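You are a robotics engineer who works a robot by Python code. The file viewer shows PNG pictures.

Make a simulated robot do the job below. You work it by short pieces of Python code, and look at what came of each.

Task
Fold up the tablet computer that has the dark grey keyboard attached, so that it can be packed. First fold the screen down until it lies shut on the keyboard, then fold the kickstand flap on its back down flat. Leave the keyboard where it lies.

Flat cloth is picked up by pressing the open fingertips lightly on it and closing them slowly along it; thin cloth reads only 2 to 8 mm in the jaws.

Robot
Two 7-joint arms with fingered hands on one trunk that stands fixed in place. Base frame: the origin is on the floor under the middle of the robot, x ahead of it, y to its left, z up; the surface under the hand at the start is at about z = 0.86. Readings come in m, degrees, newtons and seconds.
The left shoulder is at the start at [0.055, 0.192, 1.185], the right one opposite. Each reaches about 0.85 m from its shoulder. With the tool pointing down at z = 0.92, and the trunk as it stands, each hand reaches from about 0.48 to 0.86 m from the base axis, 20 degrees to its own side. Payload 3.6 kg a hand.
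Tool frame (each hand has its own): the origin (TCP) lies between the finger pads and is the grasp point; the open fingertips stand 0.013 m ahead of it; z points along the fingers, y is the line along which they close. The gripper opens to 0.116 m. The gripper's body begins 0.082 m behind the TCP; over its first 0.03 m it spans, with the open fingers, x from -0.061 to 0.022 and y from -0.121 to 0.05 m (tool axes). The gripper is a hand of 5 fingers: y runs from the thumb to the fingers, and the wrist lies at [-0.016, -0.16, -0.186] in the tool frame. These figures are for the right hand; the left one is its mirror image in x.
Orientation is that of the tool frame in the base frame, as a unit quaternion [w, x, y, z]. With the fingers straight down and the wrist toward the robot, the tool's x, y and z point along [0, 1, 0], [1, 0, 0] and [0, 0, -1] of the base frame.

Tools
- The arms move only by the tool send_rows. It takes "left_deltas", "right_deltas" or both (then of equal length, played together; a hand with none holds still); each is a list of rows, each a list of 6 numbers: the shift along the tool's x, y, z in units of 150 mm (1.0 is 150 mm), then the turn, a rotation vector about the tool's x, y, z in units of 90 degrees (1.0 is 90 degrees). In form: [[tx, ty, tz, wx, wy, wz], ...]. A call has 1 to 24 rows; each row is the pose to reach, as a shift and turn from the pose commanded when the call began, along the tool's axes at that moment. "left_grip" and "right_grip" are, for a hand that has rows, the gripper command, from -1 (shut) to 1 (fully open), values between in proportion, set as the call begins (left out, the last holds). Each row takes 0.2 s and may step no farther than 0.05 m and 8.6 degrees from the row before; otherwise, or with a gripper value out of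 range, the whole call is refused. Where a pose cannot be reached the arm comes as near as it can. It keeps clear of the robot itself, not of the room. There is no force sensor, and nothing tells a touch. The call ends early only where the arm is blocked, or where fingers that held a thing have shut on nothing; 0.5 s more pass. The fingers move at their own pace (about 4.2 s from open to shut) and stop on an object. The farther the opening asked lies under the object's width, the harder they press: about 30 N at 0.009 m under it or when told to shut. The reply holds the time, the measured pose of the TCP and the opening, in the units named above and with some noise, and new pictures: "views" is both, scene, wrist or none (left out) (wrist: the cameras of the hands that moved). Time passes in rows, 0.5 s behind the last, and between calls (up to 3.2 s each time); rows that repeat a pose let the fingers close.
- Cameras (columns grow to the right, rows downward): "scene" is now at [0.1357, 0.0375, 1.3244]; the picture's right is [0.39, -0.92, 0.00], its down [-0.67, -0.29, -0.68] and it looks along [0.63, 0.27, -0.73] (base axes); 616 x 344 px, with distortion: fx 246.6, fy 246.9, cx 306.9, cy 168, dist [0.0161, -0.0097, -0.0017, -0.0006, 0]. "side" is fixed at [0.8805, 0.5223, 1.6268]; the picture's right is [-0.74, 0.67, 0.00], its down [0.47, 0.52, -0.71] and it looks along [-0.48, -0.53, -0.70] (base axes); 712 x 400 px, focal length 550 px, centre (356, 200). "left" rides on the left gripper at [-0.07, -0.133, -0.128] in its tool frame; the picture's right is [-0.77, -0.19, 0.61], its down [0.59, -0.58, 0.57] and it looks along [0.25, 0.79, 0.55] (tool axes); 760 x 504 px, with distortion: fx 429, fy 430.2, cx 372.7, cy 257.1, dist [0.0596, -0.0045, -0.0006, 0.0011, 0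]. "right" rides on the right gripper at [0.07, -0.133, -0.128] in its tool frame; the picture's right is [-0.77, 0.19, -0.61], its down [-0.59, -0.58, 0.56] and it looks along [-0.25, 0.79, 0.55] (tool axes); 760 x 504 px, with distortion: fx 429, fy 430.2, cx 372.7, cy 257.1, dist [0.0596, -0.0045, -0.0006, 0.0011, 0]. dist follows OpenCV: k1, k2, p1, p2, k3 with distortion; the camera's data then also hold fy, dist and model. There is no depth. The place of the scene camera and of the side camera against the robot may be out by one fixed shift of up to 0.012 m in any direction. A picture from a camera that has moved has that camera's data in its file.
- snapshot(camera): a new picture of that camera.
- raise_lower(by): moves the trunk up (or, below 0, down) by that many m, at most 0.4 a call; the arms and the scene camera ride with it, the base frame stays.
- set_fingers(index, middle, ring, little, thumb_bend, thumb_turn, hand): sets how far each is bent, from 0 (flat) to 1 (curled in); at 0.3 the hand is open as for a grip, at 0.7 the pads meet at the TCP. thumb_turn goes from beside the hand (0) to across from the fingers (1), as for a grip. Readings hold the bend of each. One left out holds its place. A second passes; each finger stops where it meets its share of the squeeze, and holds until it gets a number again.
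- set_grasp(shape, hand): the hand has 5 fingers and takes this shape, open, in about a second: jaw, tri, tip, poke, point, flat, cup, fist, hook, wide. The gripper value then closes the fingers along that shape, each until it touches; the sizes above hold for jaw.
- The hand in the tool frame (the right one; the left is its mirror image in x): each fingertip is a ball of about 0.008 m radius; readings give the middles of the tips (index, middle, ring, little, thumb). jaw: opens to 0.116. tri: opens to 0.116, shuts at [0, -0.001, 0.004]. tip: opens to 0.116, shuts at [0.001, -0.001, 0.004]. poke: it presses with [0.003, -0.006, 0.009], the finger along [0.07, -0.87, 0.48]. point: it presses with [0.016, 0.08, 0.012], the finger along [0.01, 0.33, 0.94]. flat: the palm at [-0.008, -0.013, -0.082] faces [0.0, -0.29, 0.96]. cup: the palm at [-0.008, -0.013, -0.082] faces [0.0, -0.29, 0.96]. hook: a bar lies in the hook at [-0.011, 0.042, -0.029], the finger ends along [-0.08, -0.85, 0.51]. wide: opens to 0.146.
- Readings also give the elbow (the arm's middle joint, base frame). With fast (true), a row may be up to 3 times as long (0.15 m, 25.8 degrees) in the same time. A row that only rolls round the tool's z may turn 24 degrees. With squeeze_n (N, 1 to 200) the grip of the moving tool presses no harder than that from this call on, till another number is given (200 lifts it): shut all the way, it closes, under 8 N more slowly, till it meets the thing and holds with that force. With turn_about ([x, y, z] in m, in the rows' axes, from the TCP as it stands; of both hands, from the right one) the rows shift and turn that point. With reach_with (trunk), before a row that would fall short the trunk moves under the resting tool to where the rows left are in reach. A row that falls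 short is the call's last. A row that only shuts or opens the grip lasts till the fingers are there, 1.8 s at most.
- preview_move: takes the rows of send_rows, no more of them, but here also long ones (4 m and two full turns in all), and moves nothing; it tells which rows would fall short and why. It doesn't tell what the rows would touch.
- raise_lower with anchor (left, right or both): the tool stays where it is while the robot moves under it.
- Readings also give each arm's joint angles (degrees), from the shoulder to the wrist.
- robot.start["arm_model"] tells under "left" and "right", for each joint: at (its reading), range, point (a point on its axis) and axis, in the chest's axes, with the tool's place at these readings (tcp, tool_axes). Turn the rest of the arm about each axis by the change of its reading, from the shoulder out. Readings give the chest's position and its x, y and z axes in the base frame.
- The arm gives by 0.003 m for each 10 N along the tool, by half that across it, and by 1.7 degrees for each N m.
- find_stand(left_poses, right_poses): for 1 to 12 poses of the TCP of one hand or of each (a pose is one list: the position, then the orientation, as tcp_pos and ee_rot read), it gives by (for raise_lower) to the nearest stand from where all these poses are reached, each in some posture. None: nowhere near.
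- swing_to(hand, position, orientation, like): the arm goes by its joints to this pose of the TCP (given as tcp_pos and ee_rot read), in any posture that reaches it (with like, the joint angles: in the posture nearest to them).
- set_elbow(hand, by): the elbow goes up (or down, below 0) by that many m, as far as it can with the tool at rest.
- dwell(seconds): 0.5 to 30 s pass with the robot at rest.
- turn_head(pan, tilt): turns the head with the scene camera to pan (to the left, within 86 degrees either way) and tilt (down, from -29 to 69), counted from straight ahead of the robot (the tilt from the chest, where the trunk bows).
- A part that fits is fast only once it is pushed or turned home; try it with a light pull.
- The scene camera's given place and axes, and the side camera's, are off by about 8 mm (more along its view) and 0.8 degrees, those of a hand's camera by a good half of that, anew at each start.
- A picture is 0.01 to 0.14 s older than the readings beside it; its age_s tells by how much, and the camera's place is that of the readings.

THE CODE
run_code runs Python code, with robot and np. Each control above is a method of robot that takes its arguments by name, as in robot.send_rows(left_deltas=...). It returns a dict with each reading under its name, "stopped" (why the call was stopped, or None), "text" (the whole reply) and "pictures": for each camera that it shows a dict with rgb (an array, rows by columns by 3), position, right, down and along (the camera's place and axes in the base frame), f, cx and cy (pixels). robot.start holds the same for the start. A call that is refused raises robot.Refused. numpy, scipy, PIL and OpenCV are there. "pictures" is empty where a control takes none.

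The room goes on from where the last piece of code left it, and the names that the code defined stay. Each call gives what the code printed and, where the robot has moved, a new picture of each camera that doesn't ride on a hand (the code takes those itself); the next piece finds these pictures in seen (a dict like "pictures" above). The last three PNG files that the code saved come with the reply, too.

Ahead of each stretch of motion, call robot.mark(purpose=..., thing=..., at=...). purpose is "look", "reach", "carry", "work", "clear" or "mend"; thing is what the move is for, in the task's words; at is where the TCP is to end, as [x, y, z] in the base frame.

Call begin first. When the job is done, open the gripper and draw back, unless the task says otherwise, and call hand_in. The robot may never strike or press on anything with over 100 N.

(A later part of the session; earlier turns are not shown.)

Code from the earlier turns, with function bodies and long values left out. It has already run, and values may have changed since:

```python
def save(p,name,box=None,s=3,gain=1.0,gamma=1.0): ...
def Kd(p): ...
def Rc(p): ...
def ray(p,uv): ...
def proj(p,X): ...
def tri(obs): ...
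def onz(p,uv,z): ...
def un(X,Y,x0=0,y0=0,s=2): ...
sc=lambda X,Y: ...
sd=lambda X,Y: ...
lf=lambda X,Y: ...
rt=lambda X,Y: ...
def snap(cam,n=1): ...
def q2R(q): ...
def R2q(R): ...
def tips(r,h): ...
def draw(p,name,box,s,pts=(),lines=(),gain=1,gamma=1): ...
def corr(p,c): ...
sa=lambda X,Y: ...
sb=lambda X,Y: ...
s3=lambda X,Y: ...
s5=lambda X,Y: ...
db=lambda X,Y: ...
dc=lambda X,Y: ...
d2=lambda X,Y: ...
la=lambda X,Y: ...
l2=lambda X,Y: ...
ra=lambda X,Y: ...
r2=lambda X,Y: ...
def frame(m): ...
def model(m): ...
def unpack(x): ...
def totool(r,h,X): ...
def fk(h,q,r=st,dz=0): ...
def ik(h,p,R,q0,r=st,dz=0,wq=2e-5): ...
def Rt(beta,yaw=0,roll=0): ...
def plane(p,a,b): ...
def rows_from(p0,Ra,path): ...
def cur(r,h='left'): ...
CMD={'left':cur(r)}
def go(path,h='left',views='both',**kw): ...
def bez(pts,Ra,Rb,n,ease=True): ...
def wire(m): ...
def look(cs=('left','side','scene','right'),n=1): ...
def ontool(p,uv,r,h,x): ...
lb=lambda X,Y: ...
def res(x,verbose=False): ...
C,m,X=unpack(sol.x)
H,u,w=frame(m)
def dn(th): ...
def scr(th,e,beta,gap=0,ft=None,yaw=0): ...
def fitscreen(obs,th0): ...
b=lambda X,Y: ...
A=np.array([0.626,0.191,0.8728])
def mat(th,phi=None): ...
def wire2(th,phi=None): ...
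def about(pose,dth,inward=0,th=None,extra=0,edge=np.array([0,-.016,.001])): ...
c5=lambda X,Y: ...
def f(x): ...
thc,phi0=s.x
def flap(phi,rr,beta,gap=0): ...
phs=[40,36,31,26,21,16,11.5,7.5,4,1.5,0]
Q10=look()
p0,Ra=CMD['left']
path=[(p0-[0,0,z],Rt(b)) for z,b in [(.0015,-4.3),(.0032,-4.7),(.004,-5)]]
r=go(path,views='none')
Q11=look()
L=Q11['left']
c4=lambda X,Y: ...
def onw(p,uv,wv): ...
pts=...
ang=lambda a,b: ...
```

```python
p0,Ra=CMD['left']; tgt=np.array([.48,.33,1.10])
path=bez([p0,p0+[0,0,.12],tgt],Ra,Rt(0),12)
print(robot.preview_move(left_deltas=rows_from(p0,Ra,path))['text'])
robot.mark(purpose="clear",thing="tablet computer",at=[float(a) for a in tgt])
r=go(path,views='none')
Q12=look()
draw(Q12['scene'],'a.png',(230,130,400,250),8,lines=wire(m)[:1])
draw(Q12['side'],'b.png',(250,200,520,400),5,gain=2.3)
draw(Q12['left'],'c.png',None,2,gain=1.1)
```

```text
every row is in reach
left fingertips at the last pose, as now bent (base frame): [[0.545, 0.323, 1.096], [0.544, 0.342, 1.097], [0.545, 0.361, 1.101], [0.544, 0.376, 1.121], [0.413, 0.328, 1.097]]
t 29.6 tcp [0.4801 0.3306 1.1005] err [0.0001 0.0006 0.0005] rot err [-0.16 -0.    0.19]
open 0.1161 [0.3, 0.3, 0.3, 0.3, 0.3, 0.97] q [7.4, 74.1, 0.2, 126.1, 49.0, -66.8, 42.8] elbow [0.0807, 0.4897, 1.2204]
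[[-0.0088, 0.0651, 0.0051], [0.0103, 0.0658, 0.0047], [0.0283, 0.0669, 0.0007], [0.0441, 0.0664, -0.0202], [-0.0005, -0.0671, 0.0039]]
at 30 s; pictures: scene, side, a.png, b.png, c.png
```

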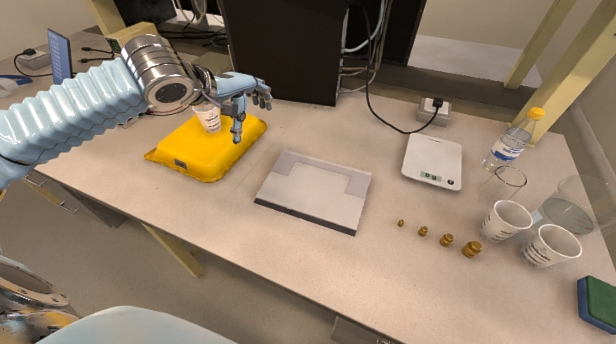

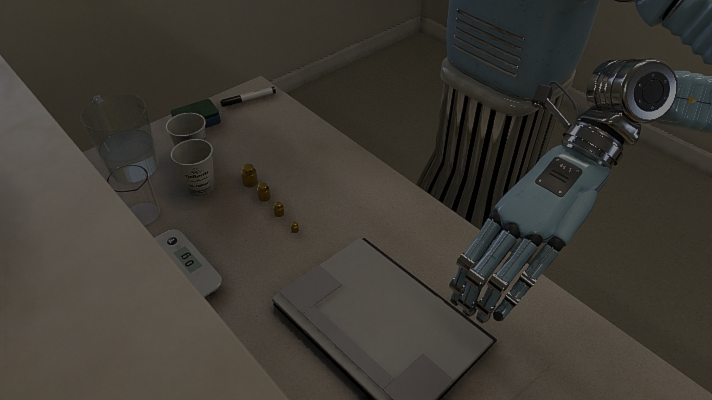

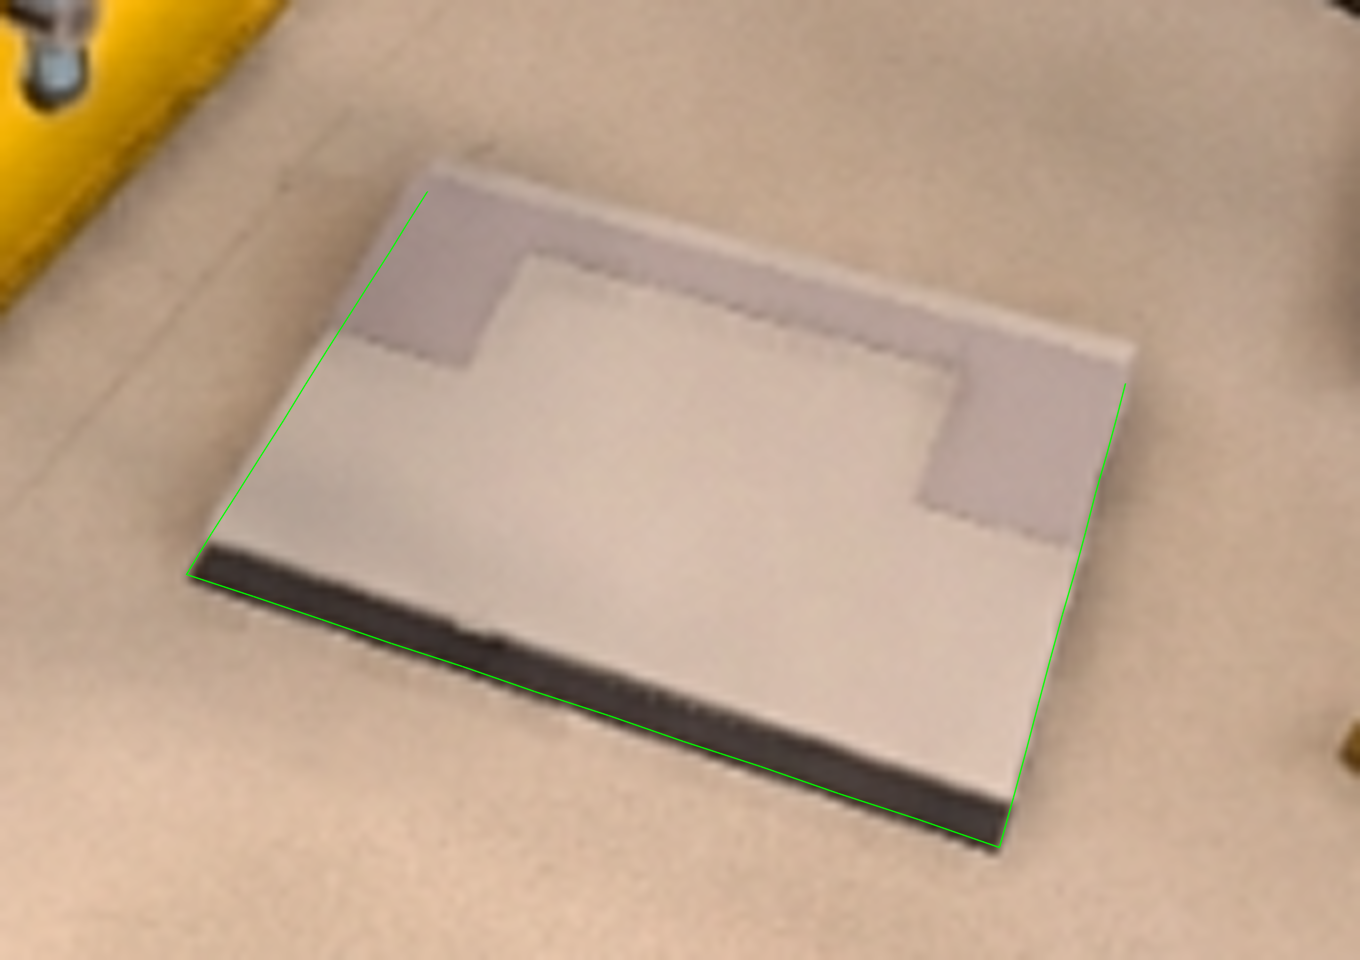

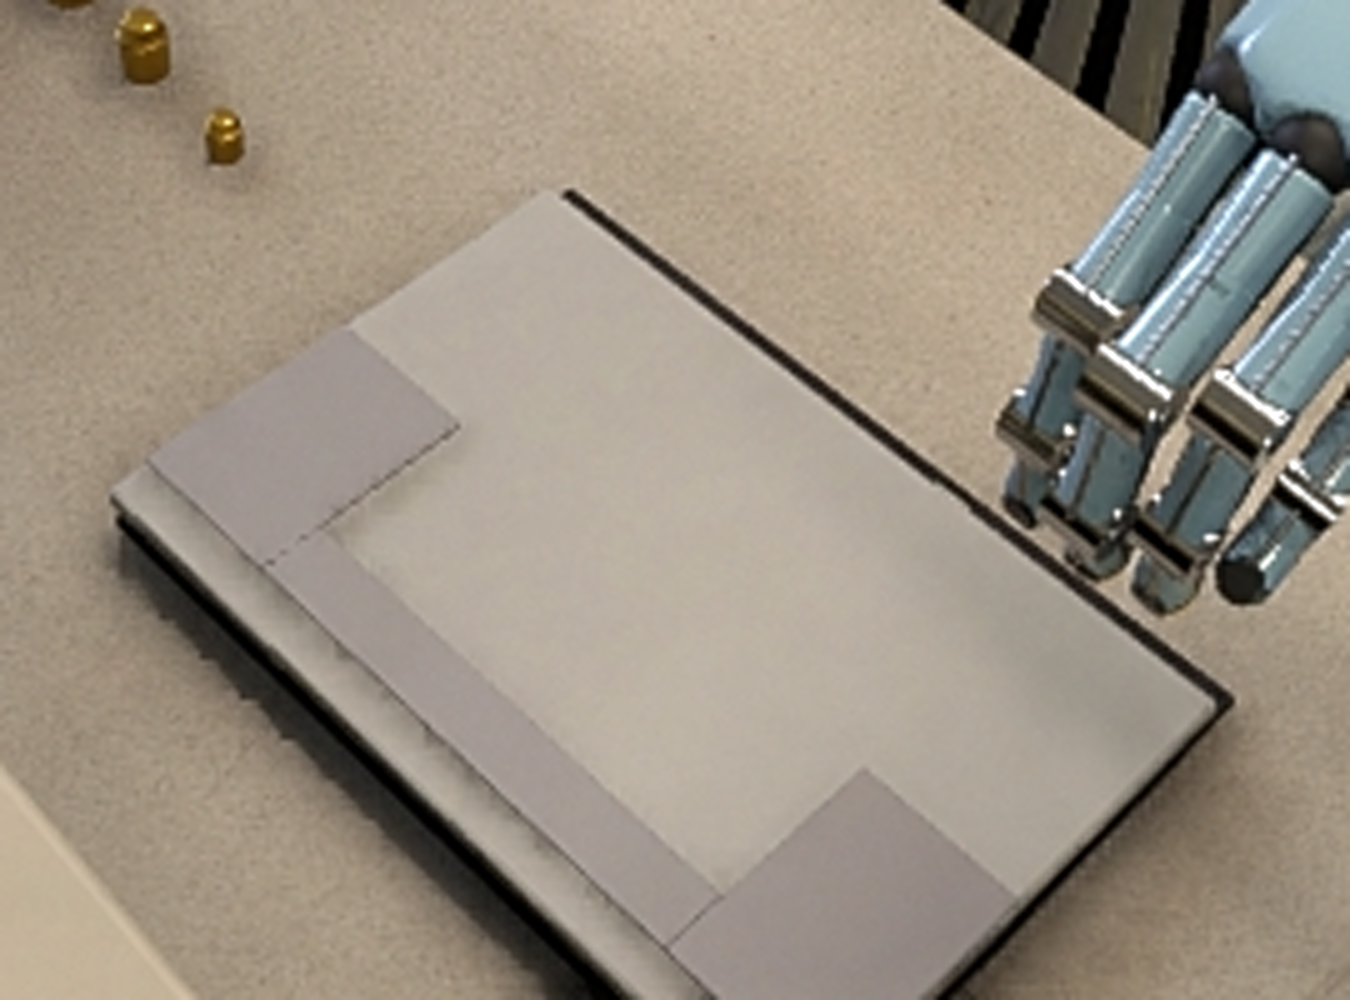

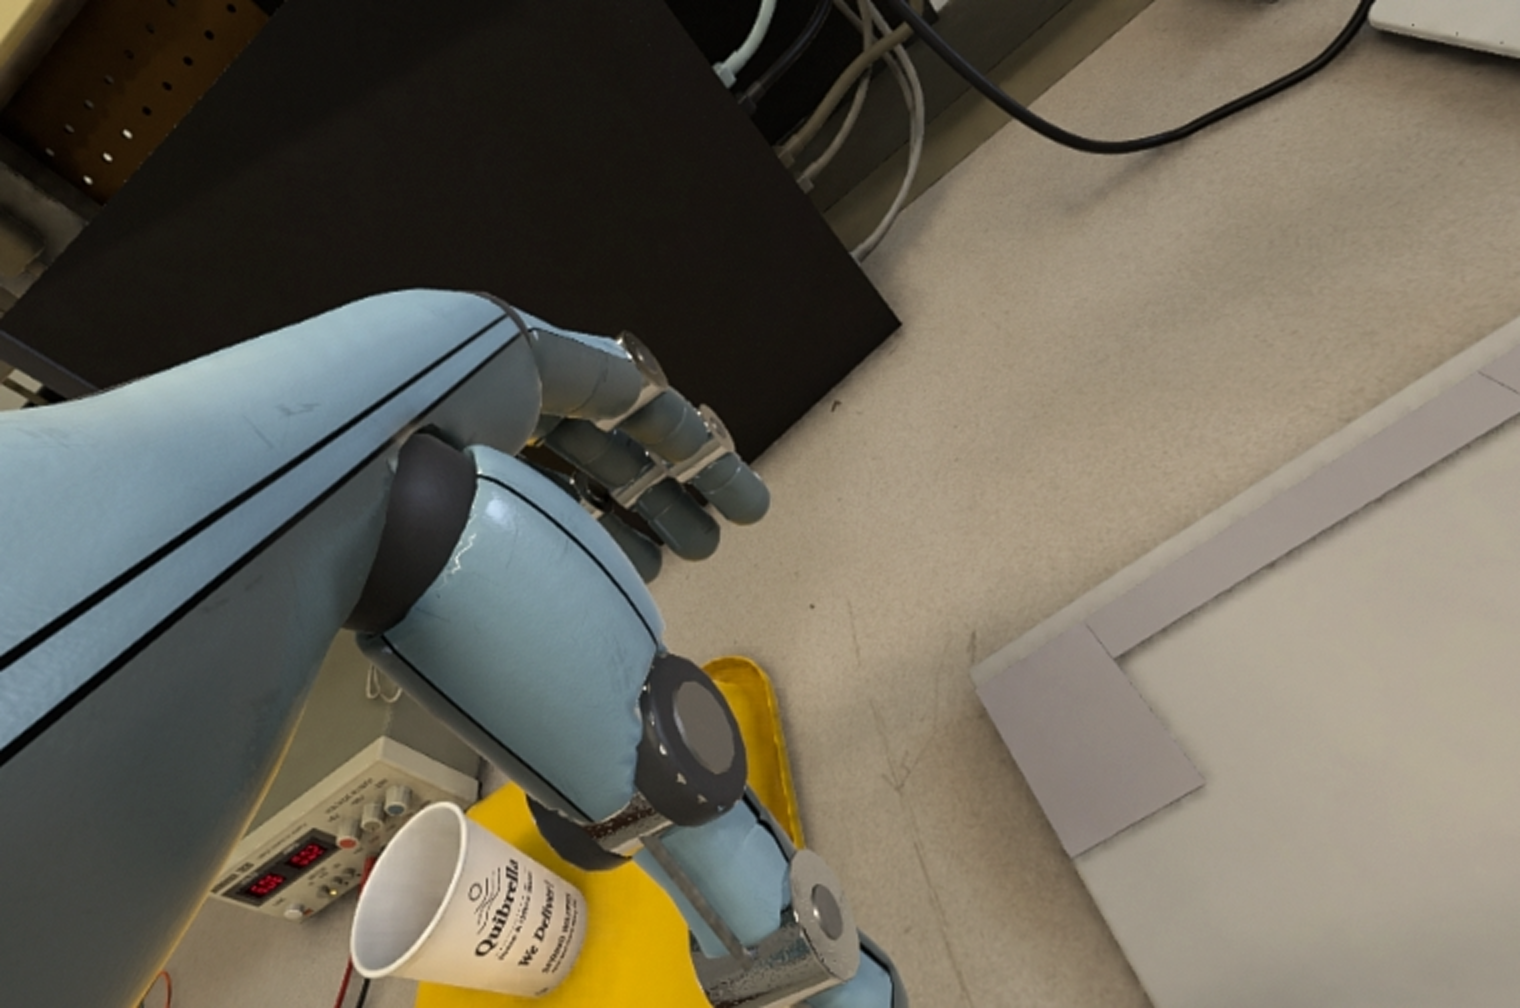

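Request:
hand_in()

```text
Handed in.
```

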